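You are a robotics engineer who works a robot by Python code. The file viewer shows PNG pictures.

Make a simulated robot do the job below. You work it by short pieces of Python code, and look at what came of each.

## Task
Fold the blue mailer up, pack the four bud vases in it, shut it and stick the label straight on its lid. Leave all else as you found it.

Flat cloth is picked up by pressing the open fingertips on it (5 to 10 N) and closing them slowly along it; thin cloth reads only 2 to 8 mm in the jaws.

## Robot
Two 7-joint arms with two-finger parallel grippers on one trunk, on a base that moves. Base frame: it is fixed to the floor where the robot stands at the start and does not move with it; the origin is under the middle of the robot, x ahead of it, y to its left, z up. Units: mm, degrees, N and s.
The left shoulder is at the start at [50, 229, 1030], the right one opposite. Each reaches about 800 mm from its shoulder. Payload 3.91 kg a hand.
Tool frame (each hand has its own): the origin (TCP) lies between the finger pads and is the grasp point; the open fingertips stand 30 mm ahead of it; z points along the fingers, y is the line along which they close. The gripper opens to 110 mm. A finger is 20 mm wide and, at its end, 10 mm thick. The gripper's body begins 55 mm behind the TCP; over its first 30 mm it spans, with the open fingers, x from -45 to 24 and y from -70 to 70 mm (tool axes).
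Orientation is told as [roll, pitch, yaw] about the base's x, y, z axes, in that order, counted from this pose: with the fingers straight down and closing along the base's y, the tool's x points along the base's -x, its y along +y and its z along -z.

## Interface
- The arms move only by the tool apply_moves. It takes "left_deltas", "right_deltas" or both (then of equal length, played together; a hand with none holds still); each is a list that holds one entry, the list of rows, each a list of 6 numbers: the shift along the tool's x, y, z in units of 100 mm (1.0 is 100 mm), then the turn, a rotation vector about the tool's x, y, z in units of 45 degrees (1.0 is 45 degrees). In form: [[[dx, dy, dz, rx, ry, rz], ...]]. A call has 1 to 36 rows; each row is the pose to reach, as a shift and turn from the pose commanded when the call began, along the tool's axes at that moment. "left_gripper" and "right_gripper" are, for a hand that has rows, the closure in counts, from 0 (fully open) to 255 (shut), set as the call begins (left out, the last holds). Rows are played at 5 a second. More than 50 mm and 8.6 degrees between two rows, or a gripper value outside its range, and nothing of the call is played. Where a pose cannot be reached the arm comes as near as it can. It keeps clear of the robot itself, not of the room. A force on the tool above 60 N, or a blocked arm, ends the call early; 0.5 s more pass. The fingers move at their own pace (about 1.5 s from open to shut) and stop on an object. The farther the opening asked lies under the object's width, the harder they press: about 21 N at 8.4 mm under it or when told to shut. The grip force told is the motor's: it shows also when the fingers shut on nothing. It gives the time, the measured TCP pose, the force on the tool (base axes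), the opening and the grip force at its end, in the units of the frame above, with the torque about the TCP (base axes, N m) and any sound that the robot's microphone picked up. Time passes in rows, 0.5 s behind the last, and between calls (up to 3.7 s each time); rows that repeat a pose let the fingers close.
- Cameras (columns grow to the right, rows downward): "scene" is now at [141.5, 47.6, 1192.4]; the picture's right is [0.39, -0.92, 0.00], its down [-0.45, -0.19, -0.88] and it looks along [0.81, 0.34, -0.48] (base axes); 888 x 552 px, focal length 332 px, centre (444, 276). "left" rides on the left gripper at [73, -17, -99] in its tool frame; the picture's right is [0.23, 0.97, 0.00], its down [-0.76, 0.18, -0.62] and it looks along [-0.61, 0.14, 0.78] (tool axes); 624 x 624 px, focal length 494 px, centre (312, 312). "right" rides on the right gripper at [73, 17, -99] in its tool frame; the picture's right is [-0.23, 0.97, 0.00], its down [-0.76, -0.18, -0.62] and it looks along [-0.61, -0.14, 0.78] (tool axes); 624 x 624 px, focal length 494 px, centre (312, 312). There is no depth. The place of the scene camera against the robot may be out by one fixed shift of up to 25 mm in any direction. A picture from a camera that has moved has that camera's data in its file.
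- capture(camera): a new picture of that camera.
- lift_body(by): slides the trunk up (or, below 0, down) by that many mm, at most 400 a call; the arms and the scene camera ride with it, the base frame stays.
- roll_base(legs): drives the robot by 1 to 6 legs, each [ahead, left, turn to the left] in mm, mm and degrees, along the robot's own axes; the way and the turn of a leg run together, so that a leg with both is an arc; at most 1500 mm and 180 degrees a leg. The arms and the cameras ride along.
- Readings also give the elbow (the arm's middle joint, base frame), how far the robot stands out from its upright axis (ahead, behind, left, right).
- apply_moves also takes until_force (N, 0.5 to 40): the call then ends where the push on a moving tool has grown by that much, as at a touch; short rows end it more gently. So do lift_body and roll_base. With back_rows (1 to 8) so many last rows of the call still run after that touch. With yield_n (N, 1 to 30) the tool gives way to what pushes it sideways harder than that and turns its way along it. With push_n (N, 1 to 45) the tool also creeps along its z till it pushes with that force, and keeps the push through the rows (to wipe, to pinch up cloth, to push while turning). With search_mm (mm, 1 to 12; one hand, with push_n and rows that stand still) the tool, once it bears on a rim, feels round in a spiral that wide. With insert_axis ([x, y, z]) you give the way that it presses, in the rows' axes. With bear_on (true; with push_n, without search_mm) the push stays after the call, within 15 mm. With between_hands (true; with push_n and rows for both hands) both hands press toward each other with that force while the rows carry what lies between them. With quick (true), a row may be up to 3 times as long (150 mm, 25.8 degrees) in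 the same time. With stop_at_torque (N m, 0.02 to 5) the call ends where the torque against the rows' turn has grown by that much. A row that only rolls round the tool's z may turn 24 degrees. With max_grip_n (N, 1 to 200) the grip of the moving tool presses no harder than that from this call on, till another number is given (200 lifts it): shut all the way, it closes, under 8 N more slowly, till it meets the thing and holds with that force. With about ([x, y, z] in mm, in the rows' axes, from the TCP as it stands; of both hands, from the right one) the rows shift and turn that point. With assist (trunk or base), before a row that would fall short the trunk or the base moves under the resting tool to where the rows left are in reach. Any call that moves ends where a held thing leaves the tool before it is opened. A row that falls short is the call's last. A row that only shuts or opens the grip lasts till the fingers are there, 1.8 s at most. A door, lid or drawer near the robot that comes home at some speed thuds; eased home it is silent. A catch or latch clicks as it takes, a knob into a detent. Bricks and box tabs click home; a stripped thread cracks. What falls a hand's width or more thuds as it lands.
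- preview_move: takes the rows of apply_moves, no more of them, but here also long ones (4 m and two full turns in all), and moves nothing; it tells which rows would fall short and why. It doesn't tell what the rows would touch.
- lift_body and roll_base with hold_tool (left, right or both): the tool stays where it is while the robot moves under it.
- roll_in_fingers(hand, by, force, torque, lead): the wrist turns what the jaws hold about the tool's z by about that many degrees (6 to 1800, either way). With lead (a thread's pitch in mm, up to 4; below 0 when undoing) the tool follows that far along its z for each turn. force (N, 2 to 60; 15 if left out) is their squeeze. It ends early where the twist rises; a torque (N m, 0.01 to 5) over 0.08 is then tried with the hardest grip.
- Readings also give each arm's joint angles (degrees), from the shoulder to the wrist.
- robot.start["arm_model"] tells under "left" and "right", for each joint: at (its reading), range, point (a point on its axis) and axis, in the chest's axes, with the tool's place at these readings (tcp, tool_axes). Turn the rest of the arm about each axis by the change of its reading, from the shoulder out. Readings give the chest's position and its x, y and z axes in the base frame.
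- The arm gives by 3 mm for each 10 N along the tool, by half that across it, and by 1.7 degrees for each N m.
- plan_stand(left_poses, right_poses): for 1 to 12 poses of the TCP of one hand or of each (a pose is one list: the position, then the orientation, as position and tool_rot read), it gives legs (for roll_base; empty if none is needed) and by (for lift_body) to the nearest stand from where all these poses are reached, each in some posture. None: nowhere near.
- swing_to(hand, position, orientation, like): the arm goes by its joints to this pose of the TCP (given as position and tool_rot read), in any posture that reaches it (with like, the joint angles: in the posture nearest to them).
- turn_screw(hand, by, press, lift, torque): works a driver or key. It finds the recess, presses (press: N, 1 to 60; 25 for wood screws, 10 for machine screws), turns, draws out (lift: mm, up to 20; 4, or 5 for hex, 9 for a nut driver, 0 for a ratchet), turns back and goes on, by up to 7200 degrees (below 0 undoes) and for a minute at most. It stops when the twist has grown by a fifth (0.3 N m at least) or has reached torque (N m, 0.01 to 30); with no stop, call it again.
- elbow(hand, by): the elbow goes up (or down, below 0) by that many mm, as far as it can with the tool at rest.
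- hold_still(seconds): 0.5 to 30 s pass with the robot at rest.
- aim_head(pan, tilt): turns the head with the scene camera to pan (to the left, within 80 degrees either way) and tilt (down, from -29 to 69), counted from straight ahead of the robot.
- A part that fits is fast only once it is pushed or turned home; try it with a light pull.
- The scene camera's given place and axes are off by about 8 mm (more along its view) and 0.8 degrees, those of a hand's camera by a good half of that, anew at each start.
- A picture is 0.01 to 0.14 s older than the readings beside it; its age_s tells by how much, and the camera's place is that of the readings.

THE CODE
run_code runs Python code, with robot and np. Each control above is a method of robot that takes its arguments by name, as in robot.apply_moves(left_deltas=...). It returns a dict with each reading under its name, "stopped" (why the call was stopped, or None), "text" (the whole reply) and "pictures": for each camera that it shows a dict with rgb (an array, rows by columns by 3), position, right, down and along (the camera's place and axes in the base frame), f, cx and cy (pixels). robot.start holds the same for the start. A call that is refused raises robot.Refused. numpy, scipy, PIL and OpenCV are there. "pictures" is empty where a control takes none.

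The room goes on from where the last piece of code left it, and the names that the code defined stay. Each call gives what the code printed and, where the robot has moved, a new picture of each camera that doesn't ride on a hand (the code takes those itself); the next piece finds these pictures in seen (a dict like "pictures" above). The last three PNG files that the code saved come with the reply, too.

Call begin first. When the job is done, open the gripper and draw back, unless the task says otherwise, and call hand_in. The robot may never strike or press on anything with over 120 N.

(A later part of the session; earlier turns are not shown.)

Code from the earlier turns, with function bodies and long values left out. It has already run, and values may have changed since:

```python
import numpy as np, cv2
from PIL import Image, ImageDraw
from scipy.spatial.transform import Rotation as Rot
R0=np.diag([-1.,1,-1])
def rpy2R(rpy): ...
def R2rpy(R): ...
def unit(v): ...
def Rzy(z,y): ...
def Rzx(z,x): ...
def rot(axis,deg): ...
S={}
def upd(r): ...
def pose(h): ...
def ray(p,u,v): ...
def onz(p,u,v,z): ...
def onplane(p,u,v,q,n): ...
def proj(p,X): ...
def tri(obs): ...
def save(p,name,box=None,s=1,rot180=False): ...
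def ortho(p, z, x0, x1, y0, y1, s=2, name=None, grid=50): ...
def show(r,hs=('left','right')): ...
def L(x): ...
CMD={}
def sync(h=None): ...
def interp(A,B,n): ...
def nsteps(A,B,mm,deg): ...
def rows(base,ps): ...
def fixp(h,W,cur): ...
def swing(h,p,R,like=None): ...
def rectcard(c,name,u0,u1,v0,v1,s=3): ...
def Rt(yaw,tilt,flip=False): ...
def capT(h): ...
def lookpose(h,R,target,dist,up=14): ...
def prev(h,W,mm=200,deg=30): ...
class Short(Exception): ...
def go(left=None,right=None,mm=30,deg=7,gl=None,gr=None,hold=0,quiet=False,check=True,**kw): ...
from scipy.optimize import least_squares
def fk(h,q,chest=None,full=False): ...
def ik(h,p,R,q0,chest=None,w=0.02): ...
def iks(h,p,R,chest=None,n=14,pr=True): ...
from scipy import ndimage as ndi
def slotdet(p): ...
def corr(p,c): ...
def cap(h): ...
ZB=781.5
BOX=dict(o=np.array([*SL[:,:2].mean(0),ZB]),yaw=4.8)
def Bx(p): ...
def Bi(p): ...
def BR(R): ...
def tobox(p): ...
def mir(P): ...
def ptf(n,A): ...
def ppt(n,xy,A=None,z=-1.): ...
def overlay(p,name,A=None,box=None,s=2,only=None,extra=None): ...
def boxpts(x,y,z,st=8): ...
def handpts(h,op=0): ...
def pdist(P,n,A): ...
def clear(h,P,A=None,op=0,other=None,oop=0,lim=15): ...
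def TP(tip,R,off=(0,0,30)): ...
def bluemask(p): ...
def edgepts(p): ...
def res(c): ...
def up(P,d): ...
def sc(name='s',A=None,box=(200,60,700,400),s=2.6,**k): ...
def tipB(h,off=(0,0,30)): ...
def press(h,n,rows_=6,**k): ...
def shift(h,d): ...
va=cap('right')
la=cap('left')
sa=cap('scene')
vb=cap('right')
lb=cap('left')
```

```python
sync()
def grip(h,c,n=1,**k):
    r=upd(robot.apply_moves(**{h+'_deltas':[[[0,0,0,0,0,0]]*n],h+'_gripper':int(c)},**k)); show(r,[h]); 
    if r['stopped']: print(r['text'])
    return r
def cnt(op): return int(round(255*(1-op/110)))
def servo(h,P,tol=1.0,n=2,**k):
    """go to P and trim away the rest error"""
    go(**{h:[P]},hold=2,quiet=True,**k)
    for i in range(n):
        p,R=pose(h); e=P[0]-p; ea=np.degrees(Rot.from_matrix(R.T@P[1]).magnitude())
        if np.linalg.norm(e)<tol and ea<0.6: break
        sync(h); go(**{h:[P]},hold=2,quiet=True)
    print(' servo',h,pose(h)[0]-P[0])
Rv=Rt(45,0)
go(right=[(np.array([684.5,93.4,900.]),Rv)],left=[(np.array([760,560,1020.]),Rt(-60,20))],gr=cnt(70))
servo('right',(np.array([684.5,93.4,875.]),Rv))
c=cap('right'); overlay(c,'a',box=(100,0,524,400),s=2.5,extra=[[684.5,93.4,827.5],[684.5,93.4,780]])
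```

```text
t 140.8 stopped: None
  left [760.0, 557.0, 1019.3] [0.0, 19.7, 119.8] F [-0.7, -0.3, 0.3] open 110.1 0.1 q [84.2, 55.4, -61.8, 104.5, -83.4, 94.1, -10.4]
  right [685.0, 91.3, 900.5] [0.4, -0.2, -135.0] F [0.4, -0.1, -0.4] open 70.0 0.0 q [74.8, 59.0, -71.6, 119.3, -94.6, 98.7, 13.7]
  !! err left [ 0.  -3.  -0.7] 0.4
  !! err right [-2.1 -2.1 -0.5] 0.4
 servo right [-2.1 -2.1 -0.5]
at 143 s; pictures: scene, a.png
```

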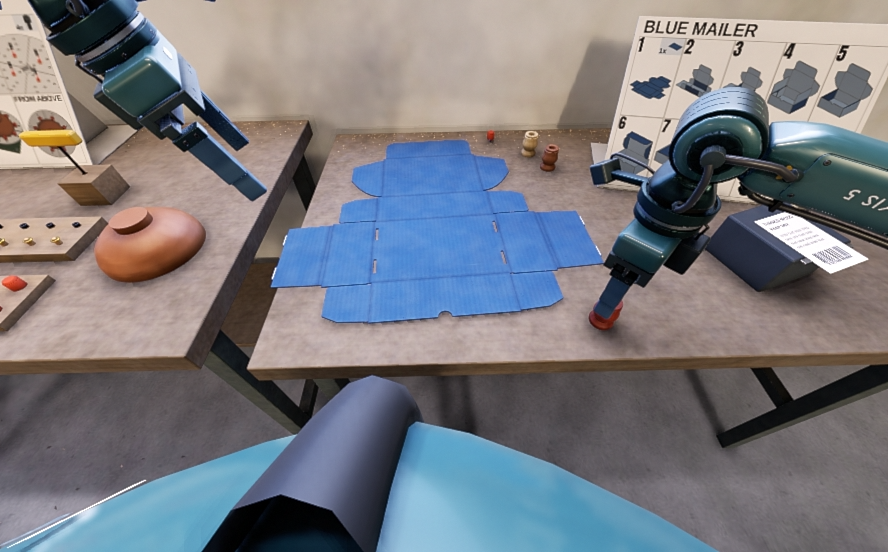

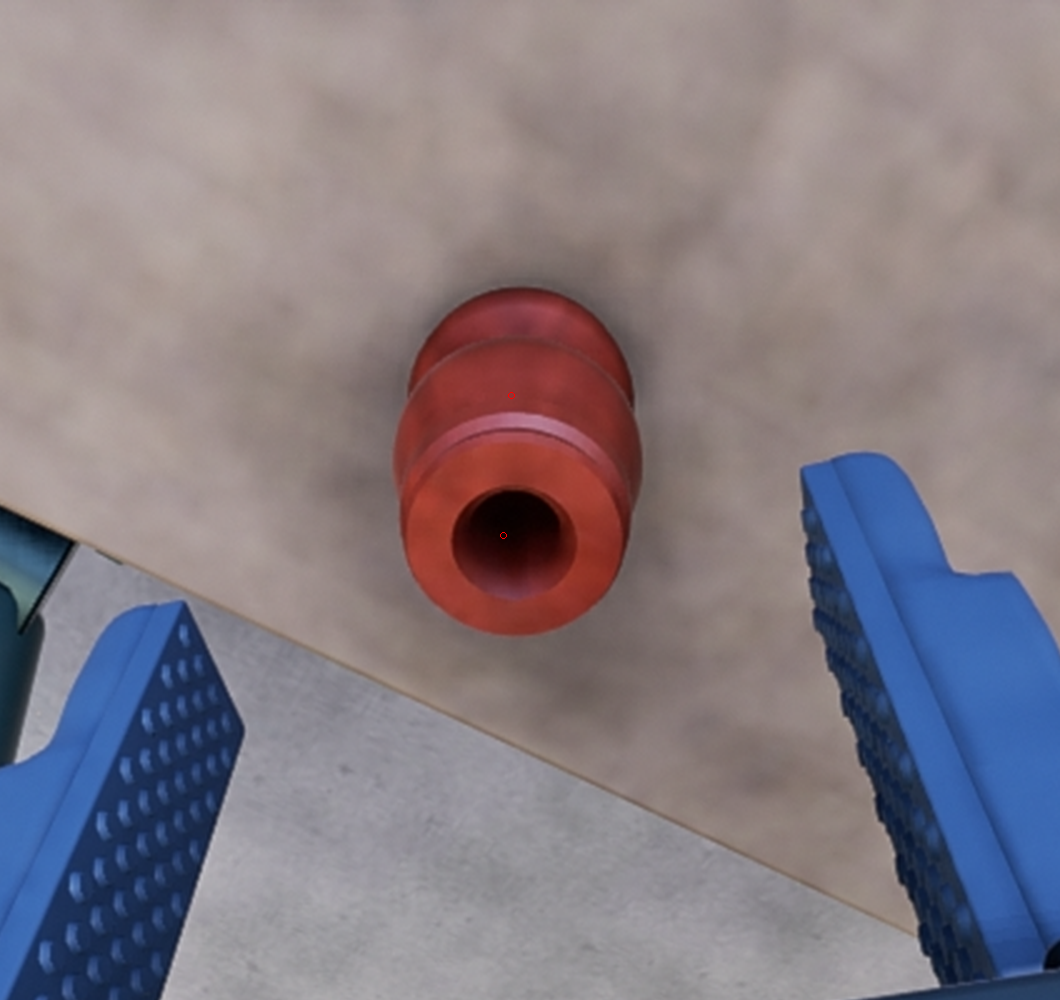

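```python
def blend(h,k=0.4):
    p,R=pose(h); p0,R0_=CMD[h]
    CMD[h]=(p0+k*(p-p0),R0_@Rot.from_rotvec(k*Rot.from_matrix(R0_.T@R).as_rotvec()).as_matrix())
def fgo(left=None,right=None,hold=2,**k):
    r=go(left=left,right=right,hold=hold,**k)
    if not r['stopped']:
        for h,w in (('left',left),('right',right)):
            if w is not None: blend(h)
    return r
blend('right',.6); blend('left',.6)
Xv=onz(c,100+514/2.5,543/2.5,827); print(Xv)
fgo(right=[[Xv[0],Xv[1],822]],mm=12)
grip('right',255,max_grip_n=10); grip('right',255,n=3)
fgo(right=[[Xv[0],Xv[1],900]],mm=20)
c=cap('right'); save(c,'a',(100,0,524,400),2)
```

```text
[684.1  91.5 827. ]
t 144.4 stopped: None
  right [683.5, 94.2, 822.1] [-0.4, 0.0, -134.9] F [-0.1, -0.1, -0.5] open 70.0 0.0 q [65.9, 58.7, -76.1, 117.0, -103.6, 89.5, 11.8]
t 146.9 stopped: None
  right [683.4, 94.2, 822.2] [-0.4, 0.0, -134.9] F [-0.6, -0.7, 0.4] open 34.0 10.2 q [65.9, 58.7, -76.1, 117.1, -103.6, 89.5, 11.8]
t 147.6 stopped: None
  right [683.4, 94.2, 822.2] [-0.4, 0.0, -134.9] F [0.3, 0.5, 0.4] open 34.0 10.2 q [65.9, 58.7, -76.1, 117.1, -103.6, 89.5, 11.8]
t 149.0 stopped: None
  right [684.2, 91.5, 901.1] [-0.4, 0.0, -134.9] F [-0.2, -0.5, 0.6] open 34.0 10.4 q [76.2, 59.5, -73.2, 118.9, -93.4, 97.6, 13.1]
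at 149 s; pictures: scene, a.png
```

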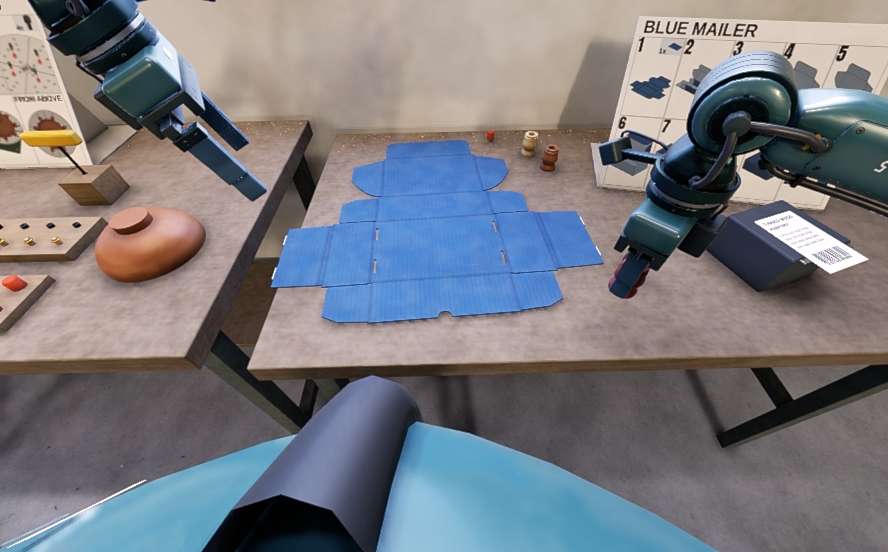

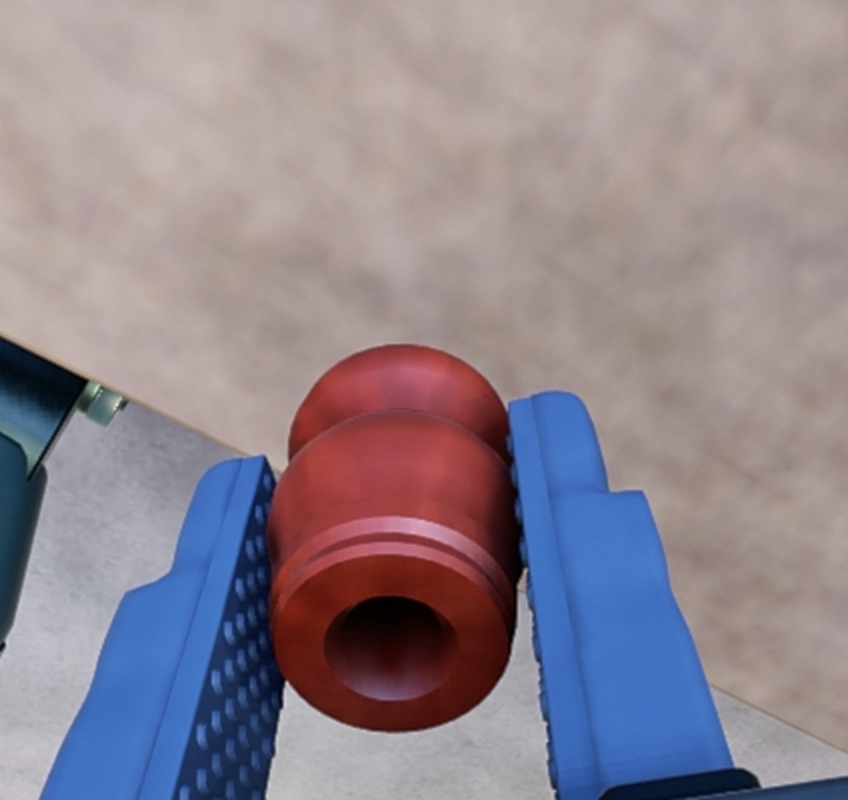

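```python
def setdown(h,xy,z,R=None,op=62,zup=900):
    R=CMD[h][1] if R is None else R
    fgo(**{h:[(np.array([*xy,CMD[h][0][2]]),R),(np.array([*xy,z+8]),R)]},mm=25,quiet=True)
    go(**{h:[[*xy,z-6]]},mm=1.5,until_force=2.5)
    grip(h,cnt(op)); sync(h)
    fgo(**{h:[[*xy,zup]]},mm=15,quiet=True)
def pick(h,xy,z,R,zup=900,op=70):
    fgo(**{h:[(np.array([*xy,zup]),R),(np.array([*xy,z+55]),R)]},**{'g'+h[0]:cnt(op)},quiet=True)
    fgo(**{h:[[*xy,z]]},mm=12)
    grip(h,255,max_grip_n=10); r=grip(h,255,n=2)
    fgo(**{h:[[*xy,zup]]},mm=20)
setdown('right',(672,-135),822)
pick('right',(779.5,17.5),822,Rt(45,0))
assert 28<S['right_opening']<40
setdown('right',(680,-65),822)
fgo(right=[(np.array([720,60,980.]),Rt(45,10))])
```

```text
>> ["stopped in row 8 (right hand): the force on the tool changed by as much as was asked; the commanded pose now lies on the row's line, as far along as the tool got"]
t 154.2 stopped: stopped in row 8 (right hand): the force on the tool changed by as much as was asked; the commanded pose now lies on the row's line, as far along as the tool got
  right [672.6, -135.7, 821.7] [-0.4, 0.0, -134.9] F [0.3, 0.1, 0.5] open 34.0 10.2 q [62.4, 84.9, -74.2, 101.4, -94.4, 79.2, -28.5]
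t 154.9 stopped: None
  right [672.6, -135.7, 821.6] [-0.4, 0.0, -134.9] F [0.2, -0.1, 0.6] open 61.8 0.0 q [62.4, 84.9, -74.2, 101.4, -94.4, 79.2, -28.5]
t 160.2 stopped: None
  right [780.0, 17.1, 821.5] [-0.1, 0.1, -135.4] F [0.5, -0.1, -0.2] open 69.7 0.0 q [67.5, 55.2, -72.3, 91.8, -102.5, 89.2, -9.9]
t 162.7 stopped: None
  right [779.9, 17.2, 821.4] [-0.1, 0.1, -135.4] F [0.7, 0.1, 0.1] open 34.1 9.9 q [67.5, 55.2, -72.3, 91.8, -102.5, 89.2, -9.9]
t 163.2 stopped: None
  right [779.9, 17.2, 821.4] [-0.1, 0.1, -135.4] F [-0.2, -0.5, 0.0] open 34.0 10.3 q [67.5, 55.2, -72.3, 91.8, -102.5, 89.2, -9.9]
t 164.5 stopped: None
  right [779.3, 16.2, 899.5] [-0.1, 0.1, -135.4] F [0.2, 0.4, 0.2] open 34.0 10.0 q [74.9, 55.7, -68.6, 93.8, -97.8, 99.2, -8.8]
  >> ["stopped in row 9 (right hand): the force on the tool changed by as much as was asked; the commanded pose now lies on the row's line, as far along as the tool got"]
t 169.2 stopped: stopped in row 9 (right hand): the force on the tool changed by as much as was asked; the commanded pose now lies on the row's line, as far along as the tool got
  right [679.1, -64.1, 820.6] [0.0, 0.2, -135.4] F [-1.0, 0.6, 0.7] open 34.0 9.8 q [60.1, 79.0, -70.6, 109.2, -98.5, 82.2, -14.8]
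t 169.9 stopped: None
  right [679.1, -64.1, 820.6] [0.0, 0.1, -135.4] F [0.4, -0.5, -0.4] open 61.8 0.1 q [60.1, 79.0, -70.6, 109.2, -98.5, 82.2, -14.8]
t 173.3 stopped: None
  right [719.5, 60.8, 980.8] [0.4, 9.9, -134.6] F [0.4, 0.1, -1.0] open 61.8 0.0 q [77.2, 62.5, -59.2, 113.1, -88.9, 100.4, 3.7]
at 173 s; pictures: scene
```

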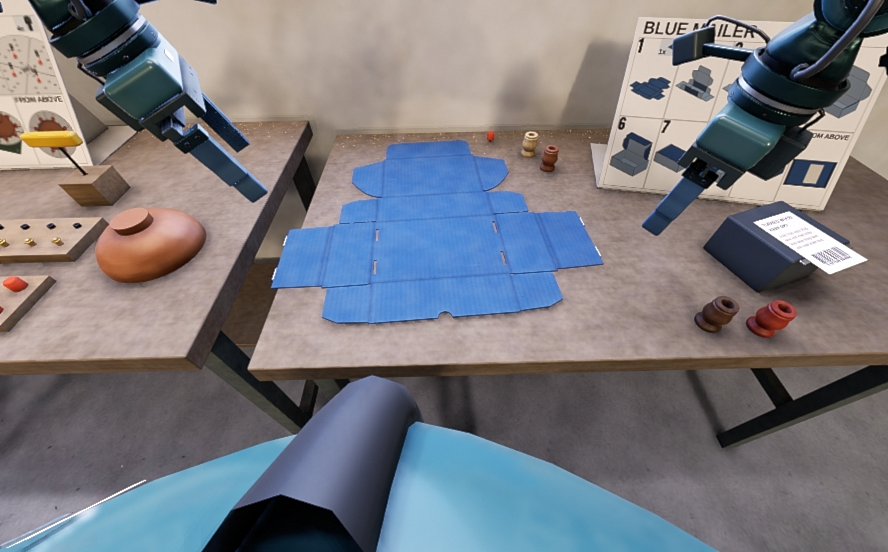

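```python
def fitflat(p,segs=None,rng=(9,4,3)):
    b=bluemask(p)
    segs=segs or [((-155,-110),(-155,-20)),((-155,20),(-155,110)),((-135,188),(-86,188)),((-135,-188),(-86,-188)),((-20,280),(20,280)),((-20,-280),(20,-280)),((74,206),(71,275)),((74,-206),(71,-275)),((-74,206),(-71,275)),((-74,-206),(-71,-275)),((86,188),(135,188)),((86,-188),(135,-188)),((376.5,-80),(376.5,80)),((225,176.5),(270,176.5)),((225,-176.5),(270,-176.5)),((310,102.5),(350,102.5)),((310,-102.5),(350,-102.5))]
    for w in rng:
        E=[]
        for a,c in segs:
            a=np.array([*a,0.]); c=np.array([*c,0.]); t=proj(p,Bx(c))-proj(p,Bx(a)); n=unit([-t[1],t[0]])
            for u in np.linspace(0.1,.9,5):
                X=a+(c-a)*u; uv=proj(p,Bx(X)); ss=np.arange(-w,w,.1); q=uv+ss[:,None]*n
                v=ndi.map_coordinates(b,[q[:,1]-.5,q[:,0]-.5],order=1); g=np.abs(np.gradient(ndi.gaussian_filter1d(v,6)))
                if g.max()>1.5: E.append((X,n,q[g.argmax()]))
        def res(x):
            M=rot([0,0,1],x[2]); return [(proj(p,np.array([x[0],x[1],ZB])+M@X)-q)@n for X,n,q in E]
        s=least_squares(res,[*BOX['o'][:2],BOX['yaw']],loss='cauchy',f_scale=.7)
        BOX['o']=np.array([s.x[0],s.x[1],ZB]); BOX['yaw']=s.x[2]
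    print('BOX',BOX,len(E),np.median(np.abs(s.fun)).round(2))
fitflat(cap('scene'))
G=TP([20,0,0],Rt(0,0))
fgo(right=[up(G,80),up(G,6)],gr=cnt(100))
go(right=[up(G,-6)],mm=1.5,until_force=3)
old=dict(BOX); BOX.update(o=np.array([710,325,ZB]),yaw=1.35); G2=TP([20,0,0],Rt(0,0)); G2[0][2]=CMD['right'][0][2]
r=go(right=[CMD['right']],hold=3,push_n=8)
G2[0][2]=CMD['right'][0][2]
r=go(right=[G2],mm=7,push_n=8)
fgo(right=[up(CMD['right'],60)]); sync('right')
p=cap('scene'); fitflat(p); overlay(p,'a',box=(200,60,700,460),s=2.6)
```

```text
BOX {'o': array([845.7, 336. , 781.5]), 'yaw': np.float64(4.932200694680794)} 85 0.1
t 176.7 stopped: None
  right [866.0, 337.0, 817.7] [-0.1, -0.2, -174.9] F [-0.8, -0.4, -0.2] open 99.6 0.1 q [75.9, -2.2, -77.2, 44.7, -109.1, 89.1, 40.3]
  >> ["stopped in row 6 (right hand): the force on the tool changed by as much as was asked; the commanded pose now lies on the row's line, as far along as the tool got"]
t 178.3 stopped: stopped in row 6 (right hand): the force on the tool changed by as much as was asked; the commanded pose now lies on the row's line, as far along as the tool got
  right [865.8, 336.9, 813.3] [-0.1, -0.2, -174.9] F [-0.9, -0.4, 0.0] open 99.7 0.1 q [75.6, -2.3, -77.4, 44.4, -109.2, 88.7, 40.2]
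t 179.3 stopped: None
  right [865.8, 336.9, 813.1] [0.0, -0.1, -174.9] F [-2.0, -0.4, 7.9] open 99.6 0.0 q [75.6, -2.4, -77.5, 44.1, -109.3, 88.6, 40.1]
t 183.7 stopped: None
  right [729.9, 326.7, 812.5] [0.0, 0.4, -178.5] F [4.4, -0.9, 8.8] open 99.5 0.1 q [68.6, 14.8, -79.1, 91.2, -110.9, 95.2, 72.0]
t 184.8 stopped: None
  right [731.0, 328.1, 869.4] [0.0, 0.0, -178.4] F [0.6, 0.2, -0.1] open 99.6 0.0 q [73.6, 14.5, -75.3, 93.1, -105.6, 100.9, 73.6]
  !! err right [ 1.1  1.4 -3.1] 0.4
BOX {'o': array([-22.7, 325.5, 781.5]), 'yaw': np.float64(0.34903008803053154)} 0 nan
at 185 s; pictures: scene, a.png
```

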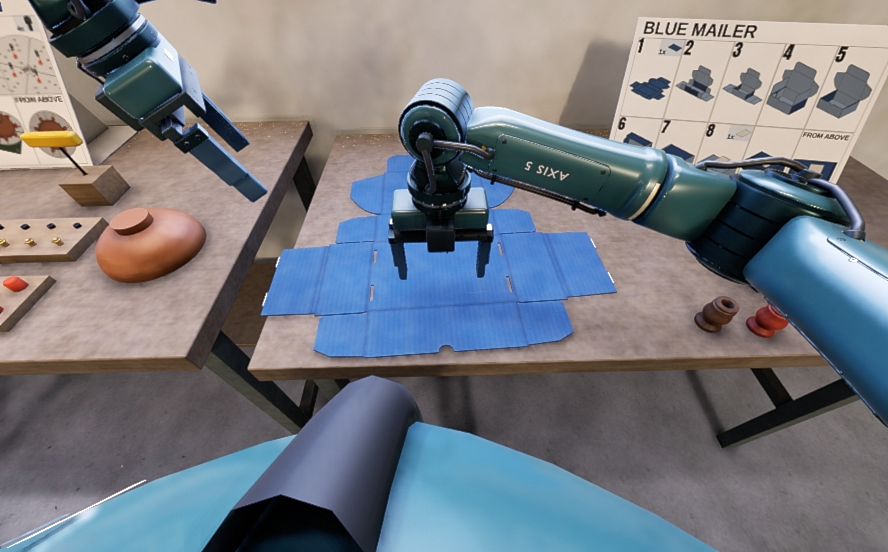

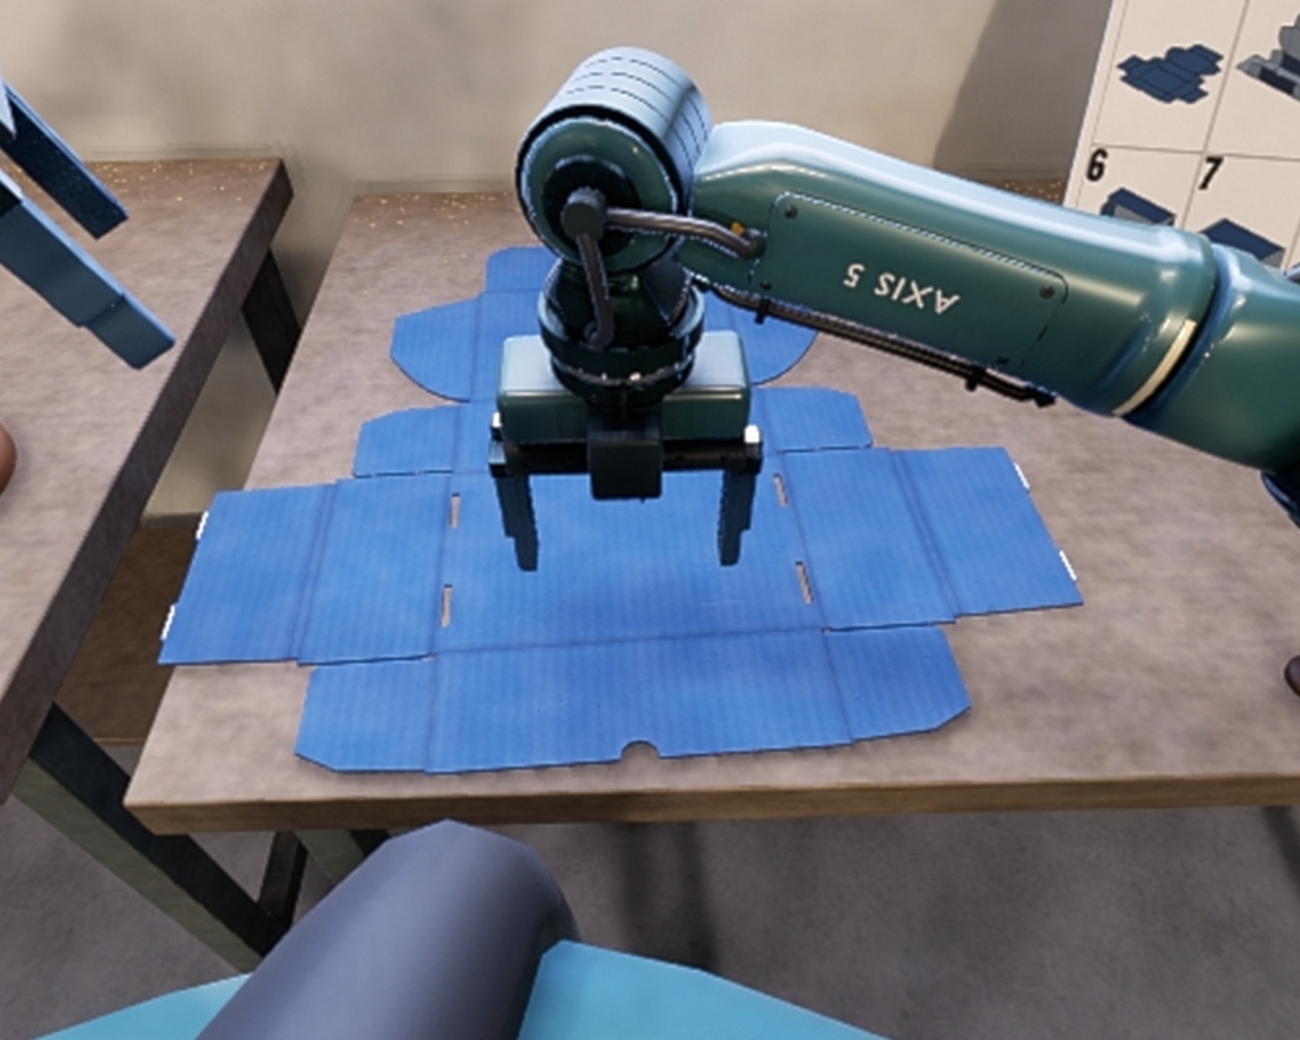

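```python
def fitslots(p,uvs):
    """uvs: BR,FR,BL,FL pixel (None if hidden)"""
    Q=np.array([[40.6,-112],[-40.6,-112],[40.6,112],[-40.6,112]]); idx=[i for i,u in enumerate(uvs) if u is not None]
    P=np.array([onz(p,*uvs[i],ZB)[:2] for i in idx]); Q=Q[idx]
    a=P-P.mean(0); b=Q-Q.mean(0); yaw=np.degrees(np.arctan2((b[:,0]*a[:,1]-b[:,1]*a[:,0]).sum(),(a*b).sum()))
    o=P.mean(0)-rot([0,0,1],yaw)[:2,:2]@Q.mean(0); BOX.update(o=np.array([*o,ZB]),yaw=yaw); print(BOX)
fitslots(p,[(200+u/2.6,60+v/2.6) for u,v in [(781,490),(802,582),(455,511),(447,606)]]); fitflat(p,rng=(4,3))
G=TP([30,0,0],Rt(0,0))
fgo(right=[up(G,60),up(G,6)],quiet=True)
go(right=[up(G,-6)],mm=1.5,until_force=3)
r=go(right=[CMD['right']],hold=4,push_n=22)
old=dict(BOX); BOX.update(o=np.array([710,325,ZB]),yaw=1.35); G2=TP([30,0,0],Rt(0,0)); G2[0][2]=CMD['right'][0][2]
r=go(right=[G2],mm=5,push_n=22)
fgo(right=[up(CMD['right'],70)]); sync('right')
p=cap('scene'); overlay(p,'a',box=(200,60,700,460),s=2.6)
```

```text
{'o': array([788.4, 333. , 781.5]), 'yaw': np.float64(4.415523818342615)}
BOX {'o': array([788.6, 332.7, 781.5]), 'yaw': np.float64(4.195657708815848)} 72 0.11
  >> ["stopped in row 6 (right hand): the force on the tool changed by as much as was asked; the commanded pose now lies on the row's line, as far along as the tool got"]
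t 188.0 stopped: stopped in row 6 (right hand): the force on the tool changed by as much as was asked; the commanded pose now lies on the row's line, as far along as the tool got
  right [817.7, 332.6, 813.5] [0.1, 0.2, -176.4] F [-0.2, 0.8, 0.5] open 99.6 0.1 q [73.1, 6.5, -78.8, 65.9, -109.3, 91.2, 53.9]
t 189.1 stopped: None
  right [817.8, 332.7, 813.3] [0.1, 0.1, -176.3] F [-4.4, -3.5, 22.5] open 99.6 0.0 q [73.0, 6.1, -78.8, 65.0, -109.2, 91.1, 53.4]
t 192.7 stopped: None
  right [744.6, 325.8, 813.4] [0.0, 1.2, -178.3] F [9.9, 2.1, 22.0] open 99.2 0.0 q [69.7, 14.3, -79.6, 88.5, -110.9, 93.9, 69.8]
t 193.9 stopped: None
  right [739.4, 326.0, 871.4] [-0.2, 0.2, -178.4] F [-0.4, 0.0, 1.1] open 99.8 0.1 q [74.6, 14.4, -75.8, 91.0, -105.0, 100.1, 71.7]
  !! err right [ -5.2   0.2 -12. ] 1.0
at 194 s; pictures: scene, a.png
```

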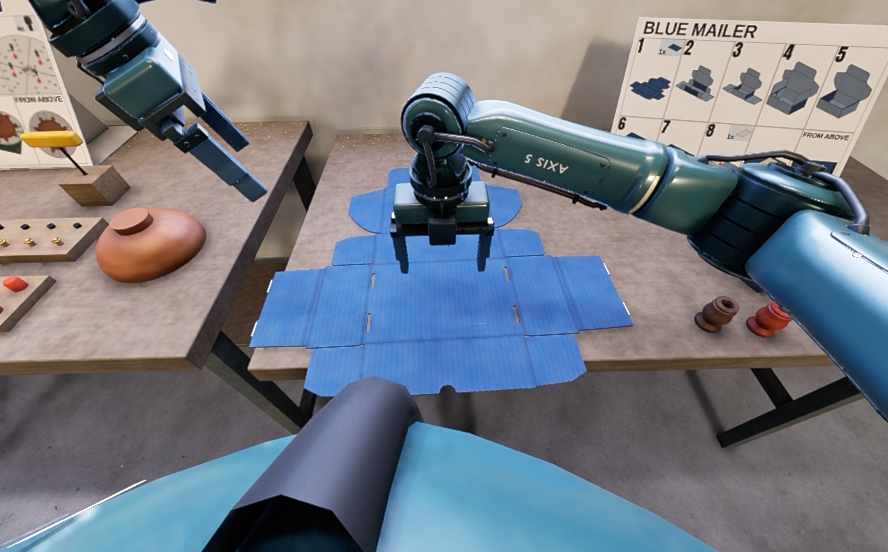

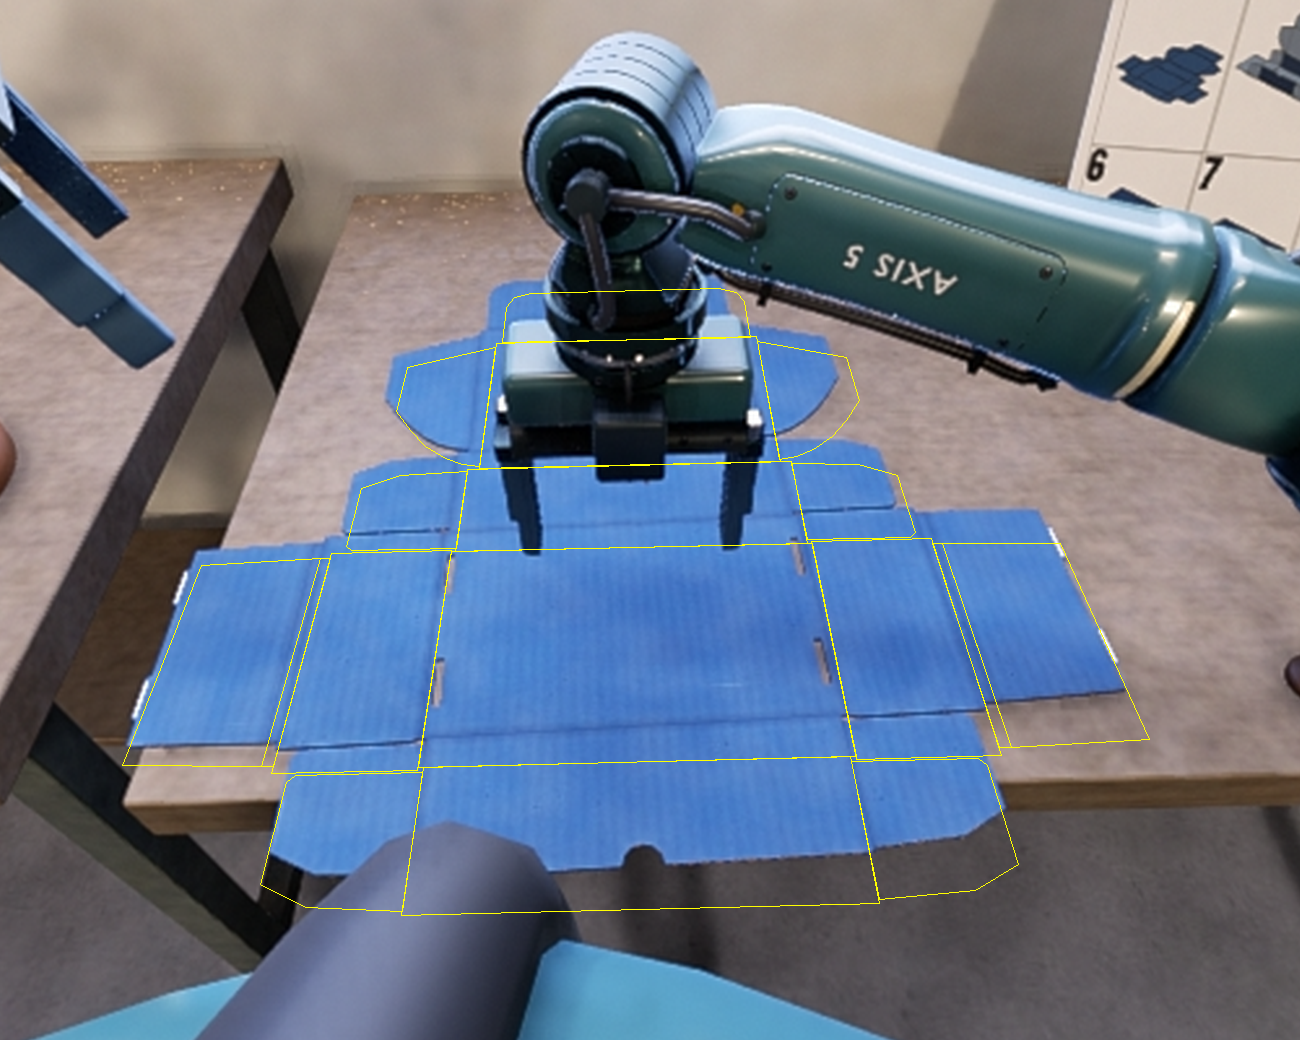

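```python
fitslots(p,[(200+u/2.6,60+v/2.6) for u,v in [(797,555),(822,661),None or (450,574),(438,682)]]); fitflat(p,rng=(4,3))
G=TP([30,0,0],Rt(0,0))
fgo(right=[up(G,6)],quiet=True)
go(right=[up(G,-6)],mm=1.5,until_force=3,quiet=True)
r=go(right=[CMD['right']],hold=4,push_n=22,quiet=True)
BOX.update(o=np.array([703,325,ZB]),yaw=0); G2=TP([30,0,0],Rt(0,0)); G2[0][2]=CMD['right'][0][2]
r=go(right=[G2],mm=4,push_n=22)
fgo(right=[up(CMD['right'],100)]); sync('right')
BOX.update(o=np.array([710,328,ZB]),yaw=2)
p=cap('scene'); fitflat(p); overlay(p,'a',box=(200,60,700,460),s=2.6)
def rotB(P,hp,ax,a):
    """rotate world pose P about a box-frame axis"""
    c=Bx(hp); Q=rot(rot([0,0,1],BOX['yaw'])@np.array(ax,float),a); return (c+Q@(P[0]-c),Q@P[1])
def track(h,Ps,chest=None,n=10):
    out=[]
    for q,m,el in iks(h,*Ps[0],chest=chest,n=n,pr=False):
        q0=q.copy(); ms=[]; es=[]; ez=[]
        for P in Ps:
            q,e,m=ik(h,*P,q,chest); ms.append(m); es.append(e); ez.append(fk(h,q,chest,True)[2][3][2])
        print('  ',h,np.round(q0),'->',np.round(q),'minmargin',round(min(ms)),'maxerr',round(max(es),1),'elbow z',round(min(ez)))
        out.append(q0)
    return out
def chest(x,y,z,yaw=0): return (np.array([x,y,z],float),rot([0,0,1],yaw))
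for sg in (1,-1):
    hd=np.radians(-35); z=[np.cos(hd),np.sin(hd),0]; x=sg*np.array([-np.sin(hd),np.cos(hd),0])
    P=TP([-133,45,-.75],Rzx(z,x)); print(sg,P[0],clear('left',P,op=2))
    for ch in (chest(290,334,1085),chest(220,334,1085)):
        print(ch[0]); track('left',[rotB(P,[77,0,-1],[0,1,0],a) for a in range(0,81,10)],ch)
```

```text
{'o': array([731. , 329.1, 781.5]), 'yaw': np.float64(3.45703963317009)}
BOX {'o': array([730.8, 328.7, 781.5]), 'yaw': np.float64(3.363614690750047)} 78 0.15
  >> ["stopped in row 5 (right hand): the force on the tool changed by as much as was asked; the commanded pose now lies on the row's line, as far along as the tool got"]
t 199.6 stopped: None
  right [738.3, 325.2, 812.7] [0.0, 0.8, -179.2] F [9.0, 0.8, 21.3] open 98.9 0.2 q [69.5, 14.7, -79.8, 89.8, -110.6, 94.2, 71.8]
t 200.8 stopped: None
  right [734.8, 324.4, 900.5] [-0.1, -0.1, -179.6] F [0.7, 0.4, -0.4] open 99.4 0.0 q [78.5, 14.9, -76.0, 92.6, -100.7, 101.2, 74.8]
  !! err right [ -3.5  -0.8 -12.2] 1.0
BOX {'o': array([712. , 326.9, 781.5]), 'yaw': np.float64(2.3960077946439062)} 71 0.2
1 [552.  382.4 780.8] {'f:F': -0.2, 'zf': -16.8, 'zb': -71.0}
[ 290.  334. 1085.]
   left [-43.  18. -28. 125.  -1.  10. -96.] -> [ 88.  42. -73. 109.  98. -69. -24.] minmargin 1 maxerr 58.8 elbow z 842
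   left [ -30.   34.  -45.  125. -112.  -23.   23.] -> [ 88.  42. -73. 109.  98. -69. -24.] minmargin 1 maxerr 58.8 elbow z 845
   left [ -4.  45. -75. 125. -93. -46.  14.] -> [ 88.  42. -73. 109.  98. -69. -24.] minmargin 1 maxerr 58.8 elbow z 846
   left [-47.   8. -22. 125. 131. -15. 128.] -> [ 27. -22. -21. 125. 163. 114. 113.] minmargin 1 maxerr 135.4 elbow z 808
   left [ -27.   36.  -49.  125.   72.   27. -160.] -> [ 88.  42. -73. 109.  98. -69. -24.] minmargin 1 maxerr 58.8 elbow z 846
   left [   3.   46.  -83.  125.   90.   52. -166.] -> [ 88.  42. -73. 109.  98. -69. -24.] minmargin 1 maxerr 62.8 elbow z 848
[ 220.  334. 1085.]
   left [-30.  15. -26. 121. 130.  -4. 138.] -> [ 44. -22.  -8. 102. 163. 114. 106.] minmargin 1 maxerr 133.0 elbow z 812
   left [-30.  16. -27. 121. -22.   3. -69.] -> [ 88.  35. -72.  91.  99. -72. -35.] minmargin 1 maxerr 12.2 elbow z 776
   left [-13.  35. -49. 121. -90. -24.  13.] -> [ 88.  35. -72.  91.  99. -72. -35.] minmargin 1 maxerr 12.2 elbow z 776
   left [ 12.  45. -78. 121. -81. -46.  15.] -> [ 88.  35. -72.  91.  99. -72. -35.] minmargin 1 maxerr 12.2 elbow z 776
   left [   2.   43.  -67.  121.   96.   38. -166.] -> [ 88.  35. -72.  91.  99. -72. -35.] minmargin 1 maxerr 42.5 elbow z 861
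-1 [552.  382.4 780.8] {'f:F': -0.2, 'zf': -16.8, 'zb': -71.0}
[ 290.  334. 1085.]
   left [ -9.  44. -69. 125.  85.  42.  15.] -> [ 98.  43. -85. 109. 104. -62. 154.] minmargin 1 maxerr 62.8 elbow z 848
   left [-32.  31. -42. 125.  63.  20.  27.] -> [ 98.  43. -85. 109. 104. -62. 154.] minmargin 1 maxerr 62.8 elbow z 848
   left [ -34.   30.  -40.  125. -121.  -18. -150.] -> [ 94.  43. -80. 109. -78.  65. -25.] minmargin 1 maxerr 58.9 elbow z 782
   left [-45.  14. -26. 125. -24.  11. 106.] -> [ 98.  43. -85. 109. 104. -62. 154.] minmargin 1 maxerr 58.9 elbow z 831
   left [-49.   5. -19. 125. 121. -18. -44.] -> [ 98.  43. -85. 109. 104. -62. 154.] minmargin 1 maxerr 62.8 elbow z 848
[ 220.  334. 1085.]
   left [-33.   9. -22. 121. 103. -10. -18.] -> [ 93.  36. -79.  91. 104. -68. 144.] minmargin 1 maxerr 42.5 elbow z 817
   left [ -6.  40. -58. 121.  93.  32.  13.] -> [ 93.  36. -79.  91. 104. -68. 144.] minmargin 1 maxerr 42.5 elbow z 835
   left [-28.  19. -30. 121.  39.   3.  52.] -> [ 93.  36. -79.  91. 104. -68. 144.] minmargin 1 maxerr 42.5 elbow z 821
   left [ -27.   20.  -31.  121. -129.   -4. -140.] -> [ 94.  36. -82.  91. -75.  66. -37.] minmargin 1 maxerr 12.6 elbow z 786
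   left [  24.   45.  -92.  121.  -78.  -54. -162.] -> [ 139.   22. -146.  113.   89.   -5. -171.] minmargin 1 maxerr 77.7 elbow z 872
at 201 s; pictures: scene, a.png
```

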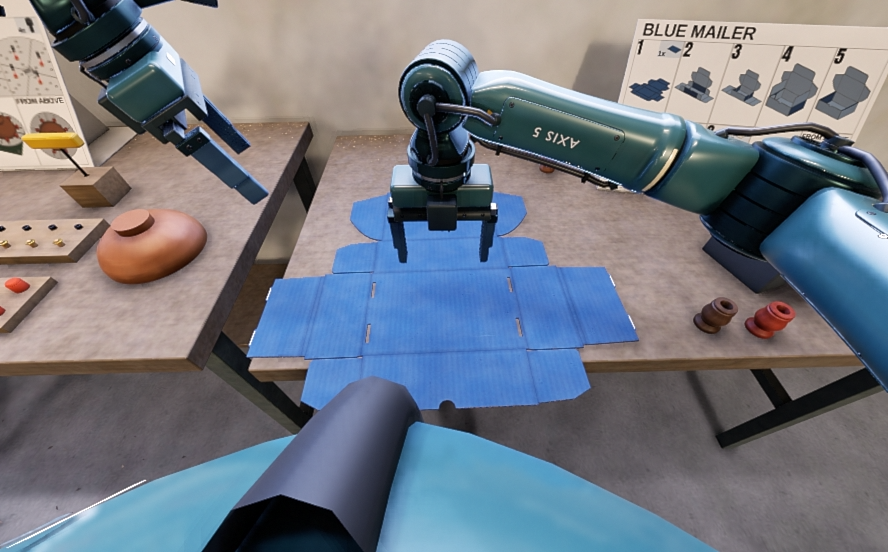

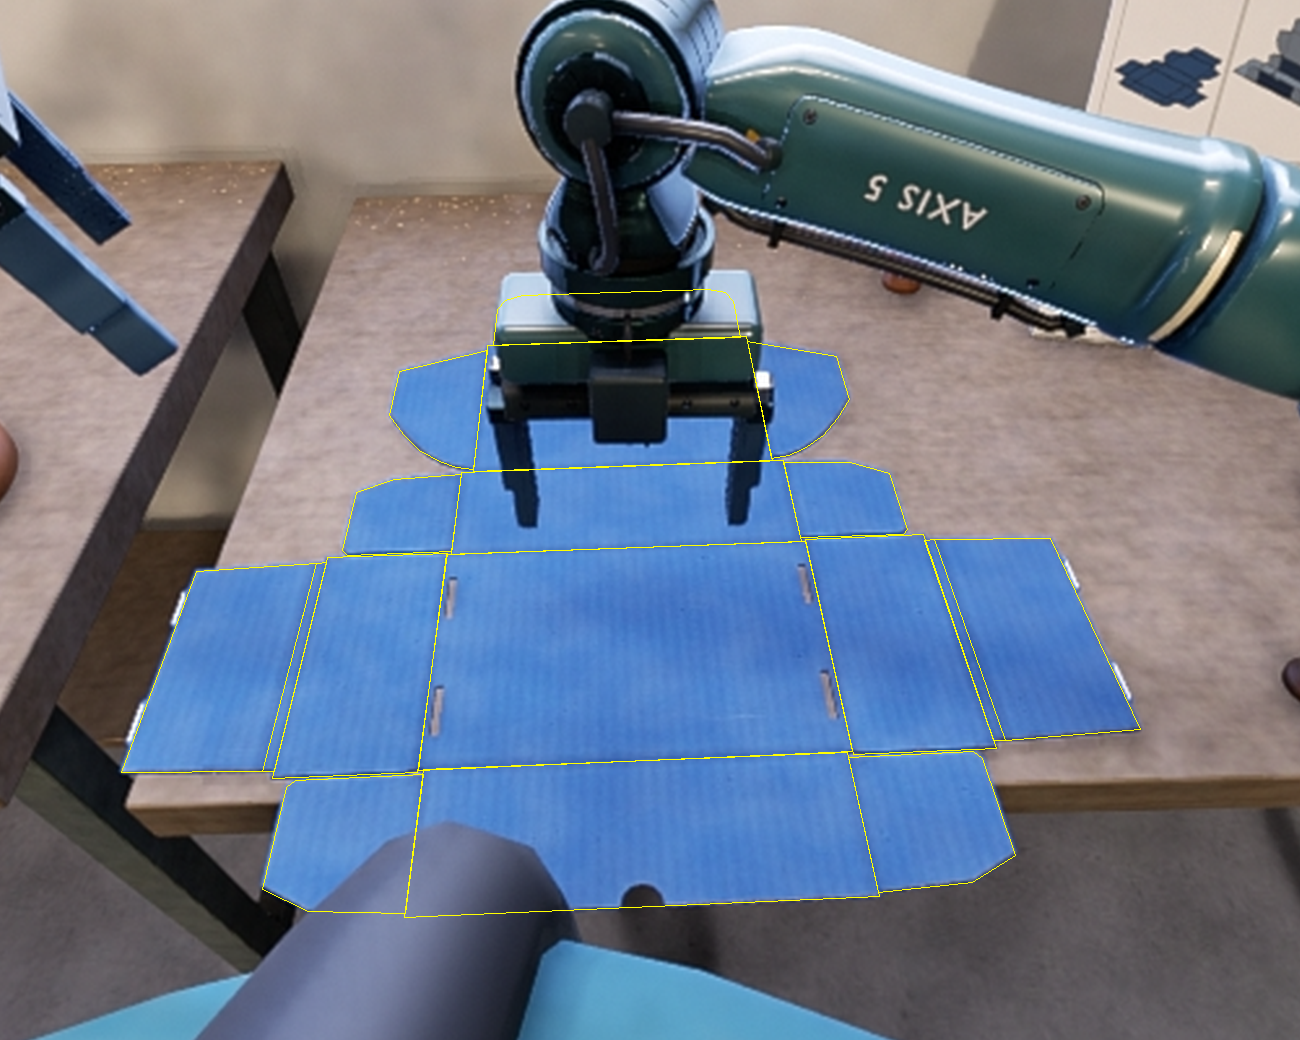

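```python
hd=np.radians(-35); z=[np.cos(hd),np.sin(hd),0]
PFs={sg:TP([-128,45,-.75],Rzx(z,sg*np.array([-np.sin(hd),np.cos(hd),0]))) for sg in (1,-1)}
HB=TP([142,-75,0],Rt(20,15),(-10,0,30))
for a in (60,70,80):
    # base rotated by a about the back crease == box rotated, B=a
    Pl=rotB(PFs[1],[77,0,-1],[0,1,0],a); Hrel=rotB(HB,[77,0,-1],[0,1,0],-a)
    print(a,clear('right',Hrel,A={'B':a},other=PFs[1],lim=40),clear('right',Hrel,A={'B':a},other=PFs[-1])['hands'])
for ch in (chest(210,400,1130,0),chest(210,370,1100,15)):
    print(ch[0],R2rpy(ch[1]@R0)); iks('right',*HB,chest=ch,n=8)
    for sg in (1,-1):
        print(' sg',sg); track('left',[rotB(PFs[sg],[77,0,-1],[0,1,0],a) for a in range(0,71,10)],ch,n=8)
```

```text
60 {'BODY:base': 26.2, 'f:B': -0.0, 'f:lid': 2.6, 'zf': 52.8, 'zb': 26.0, 'hands': 110.0} 110.0
70 {'BODY:base': 13.6, 'BODY:F': 24.1, 'f:B': 0.0, 'f:lid': 2.6, 'zf': 57.2, 'zb': 14.0, 'hands': 100.0} 100.0
80 {'BODY:base': -1.0, 'BODY:F': 5.2, 'f:B': -0.0, 'BODY:eFR': 9.5, 'BODY:oR': 19.5, 'f:lid': 2.6, 'zf': 52.0, 'zb': -4.0, 'hands': 86.0} 86.0
[ 210.  400. 1130.] [0. 0. 0.]
   right [  77.   17.  -90.   48. -100.   64.   11.] margin 40 elbow [ 554.  101. 1060.]
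   right [ 53.  -8.   2.  48.  -2. -87. 162.] margin 10 elbow [516. 215. 960.]
   right [  76.   17.  -88.   48.   79.  -64. -170.] margin 2 elbow [ 553.  101. 1056.]
   right [ 57. -21.  34.  48. 148.  82. -31.] margin 2 elbow [515. 273. 984.]
 sg 1
   left [  -8.   22.  -54.  105. -100.  -25.   17.] -> [ 80.  30. -75. 103.  77. -62. -22.] minmargin 12 maxerr 0.0 elbow z 848
   left [ 16.  30. -83. 105. -82. -48.  17.] -> [ 80.  30. -75. 103.  77. -62. -22.] minmargin 12 maxerr 0.0 elbow z 850
   left [ -23.    7.  -34.  105.    7.    8. -104.] -> [ 80.  30. -75. 103.  77. -62. -22.] minmargin 12 maxerr 0.0 elbow z 836
   left [-27.  -1. -26. 105. 129. -11. 128.] -> [ 26. -22. -27. 114. 163. 106. 117.] minmargin 1 maxerr 106.7 elbow z 835
 sg -1
   left [ -4.  24. -59. 105.  85.  29.  16.] -> [ 120.   23. -126.  103.  110.  -24.  155.] minmargin 1 maxerr 31.8 elbow z 840
   left [ -18.   13.  -40.  105. -128.  -11. -145.] -> [ 87.  31. -83. 103. -99.  56. -21.] minmargin 1 maxerr 18.3 elbow z 835
   left [-25.   3. -30. 105. -29.   8. 109.] -> [ 62.  22. -52. 103.  64. -80. 151.] minmargin 12 maxerr 0.0 elbow z 821
   left [-28.  -3. -24. 105. 119. -14. -44.] -> [ 120.   23. -126.  103.  110.  -24.  155.] minmargin 1 maxerr 31.8 elbow z 850
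   left [  25.   30.  -94.  105.  -77.  -56. -161.] -> [ 119.   24. -124.  103.  -73.   26.  -24.] minmargin 8 maxerr 0.0 elbow z 878
[ 210.  370. 1100.] [ 0.  0. 15.]
   right [  78.   42.  -90.   74. -103.   67.   27.] margin 48 elbow [ 598.   37. 1050.]
   right [  78.   42.  -89.   74.   77.  -67. -153.] margin 19 elbow [ 597.   37. 1049.]
   right [  44.   -5.   17.   74.  -11. -101.  158.] margin 14 elbow [532. 242. 890.]
   right [ 51. -18.  39.  74. 147.  95. -37.] margin 5 elbow [529. 307. 925.]
 sg 1
   left [ 16.  26. -77. 107. -78. -29.  10.] -> [ 85.  14. -76.  88.  87. -63. -36.] minmargin 16 maxerr 0.0 elbow z 815
   left [-10.  14. -47. 107. -56.  -1. -32.] -> [ 85.  14. -76.  88.  87. -63. -36.] minmargin 16 maxerr 0.0 elbow z 797
   left [ -13.   10.  -43.  107. -101.    4.    9.] -> [ 94.  15. -88.  88. -84.  54. 144.] minmargin 1 maxerr 10.1 elbow z 794
   left [-10.  13. -47. 107. 132.   1. 140.] -> [ 25. -22. -42. 111. 163.  95. 123.] minmargin 1 maxerr 145.9 elbow z 797
 sg -1
   left [  3.  22. -63. 107.  98.  17.   5.] -> [ 99.  15. -93.  88. 101. -50. 143.] minmargin 1 maxerr 11.5 elbow z 807
   left [-11.  13. -46. 107.  37.  -1.  54.] -> [ 80.  12. -70.  88.  82. -68. 144.] minmargin 16 maxerr 0.0 elbow z 793
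   left [-12.  12. -45. 107.  66.  -2.  24.] -> [ 80.  12. -70.  88.  82. -68. 144.] minmargin 16 maxerr 0.0 elbow z 793
   left [ -11.   12.  -46.  107. -131.    1. -138.] -> [ 91.  15. -84.  88. -87.  57. -36.] minmargin 1 maxerr 10.0 elbow z 794
   left [  35.   27. -100.  107.  -71.  -46. -162.] -> [ 94.  15. -88.  88. -84.  54. -36.] minmargin 13 maxerr 0.1 elbow z 880
at 201 s; pictures: none, as the robot has not moved
```

```python
fgo(right=[(np.array([720,200,1020.]),Rt(20,15))],gr=255,max_grip_n=200)
r=upd(robot.roll_base(legs=[[-82,36,0],[0,0,15]])); r=upd(robot.lift_body(by=15)); sync(); print(S['robot x, y, heading'],S['chest position'])
PF=PFs[1]
def back(P,d): return (P[0]-P[1][:,2]*d,P[1])
Pmid=rotB(back(PF,50),[77,0,-1],[0,1,0],50); print(Pmid[0]); iks('left',*Pmid)
print(S['left_joint angles'],pose('left')[0])
```

```text
t 202.6 stopped: None
  right [720.7, 199.8, 1021.5] [0.0, 15.0, -160.4] F [-0.2, -0.1, -0.1] open 0.1 16.6 q [90.4, 41.4, -68.3, 115.6, -92.5, 100.8, 53.0]
[211.6, 370.1, 15.5] [209.5, 369.7, 1104.3]
[611.6 413.6 987.9]
   left [ 69.  26. -69. 124.  53. -66. -22.] margin 20 elbow [ 427.  791. 1008.]
   left [  55.   19.  -55.  124. -131.   78.  148.] margin 20 elbow [417. 752. 941.]
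   left [ 124.   21. -123.  124. -137.   24. -154.] margin 18 elbow [ 416.  761. 1259.]
[85.1, 55.9, -63.3, 104.7, -82.9, 93.1, -10.7] [ 603.8  708.9 1034.3]
at 205 s; pictures: scene
```

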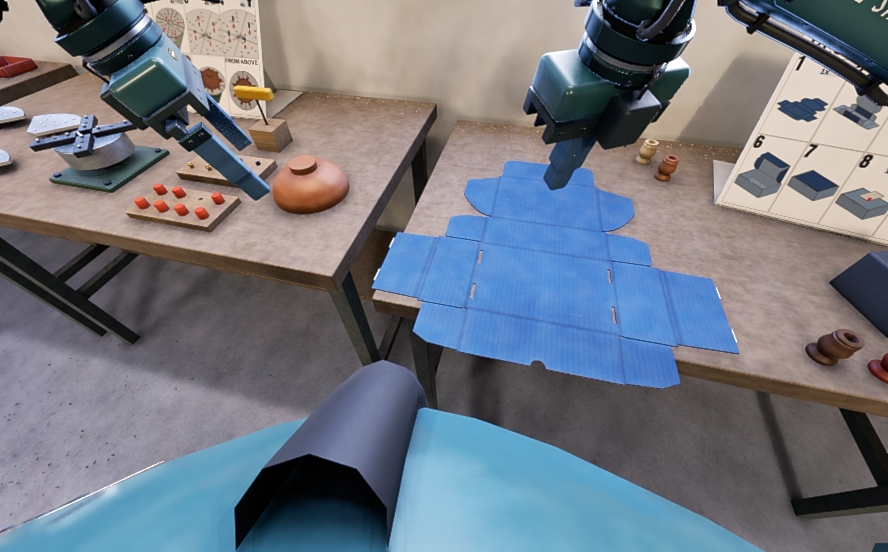

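```python
swing('left',*Pmid,like=[69,26,-69,124,53,-66,-22])
W=[rotB(back(PF,50),[77,0,-1],[0,1,0],a) for a in range(45,-1,-5)]
_=prev('left',W)
fgo(left=W,gl=cnt(40),mm=25,deg=4)
print(S['left_elbow'])
c=cap('left'); overlay(c,'a',box=(0,0,624,440),s=2)
p=sc('b',box=(300,100,800,500))
```

```text
t 209.3 stopped: None
  left [611.7, 413.6, 986.6] [45.6, -26.1, -111.9] F [0.2, -0.1, 0.5] open 110.1 0.0 q [68.7, 26.5, -69.4, 124.2, 52.4, -65.4, -21.9]
every row is in reach
t 213.8 stopped: None
  left [514.7, 409.3, 781.4] [90.1, -0.1, -122.7] F [-0.2, 0.3, -0.9] open 39.7 0.1 q [14.4, 34.1, -82.1, 112.3, -85.9, -33.2, 17.6]
[221.3, 774.4, 846.9]
at 214 s; pictures: scene, a.png, b.png
```

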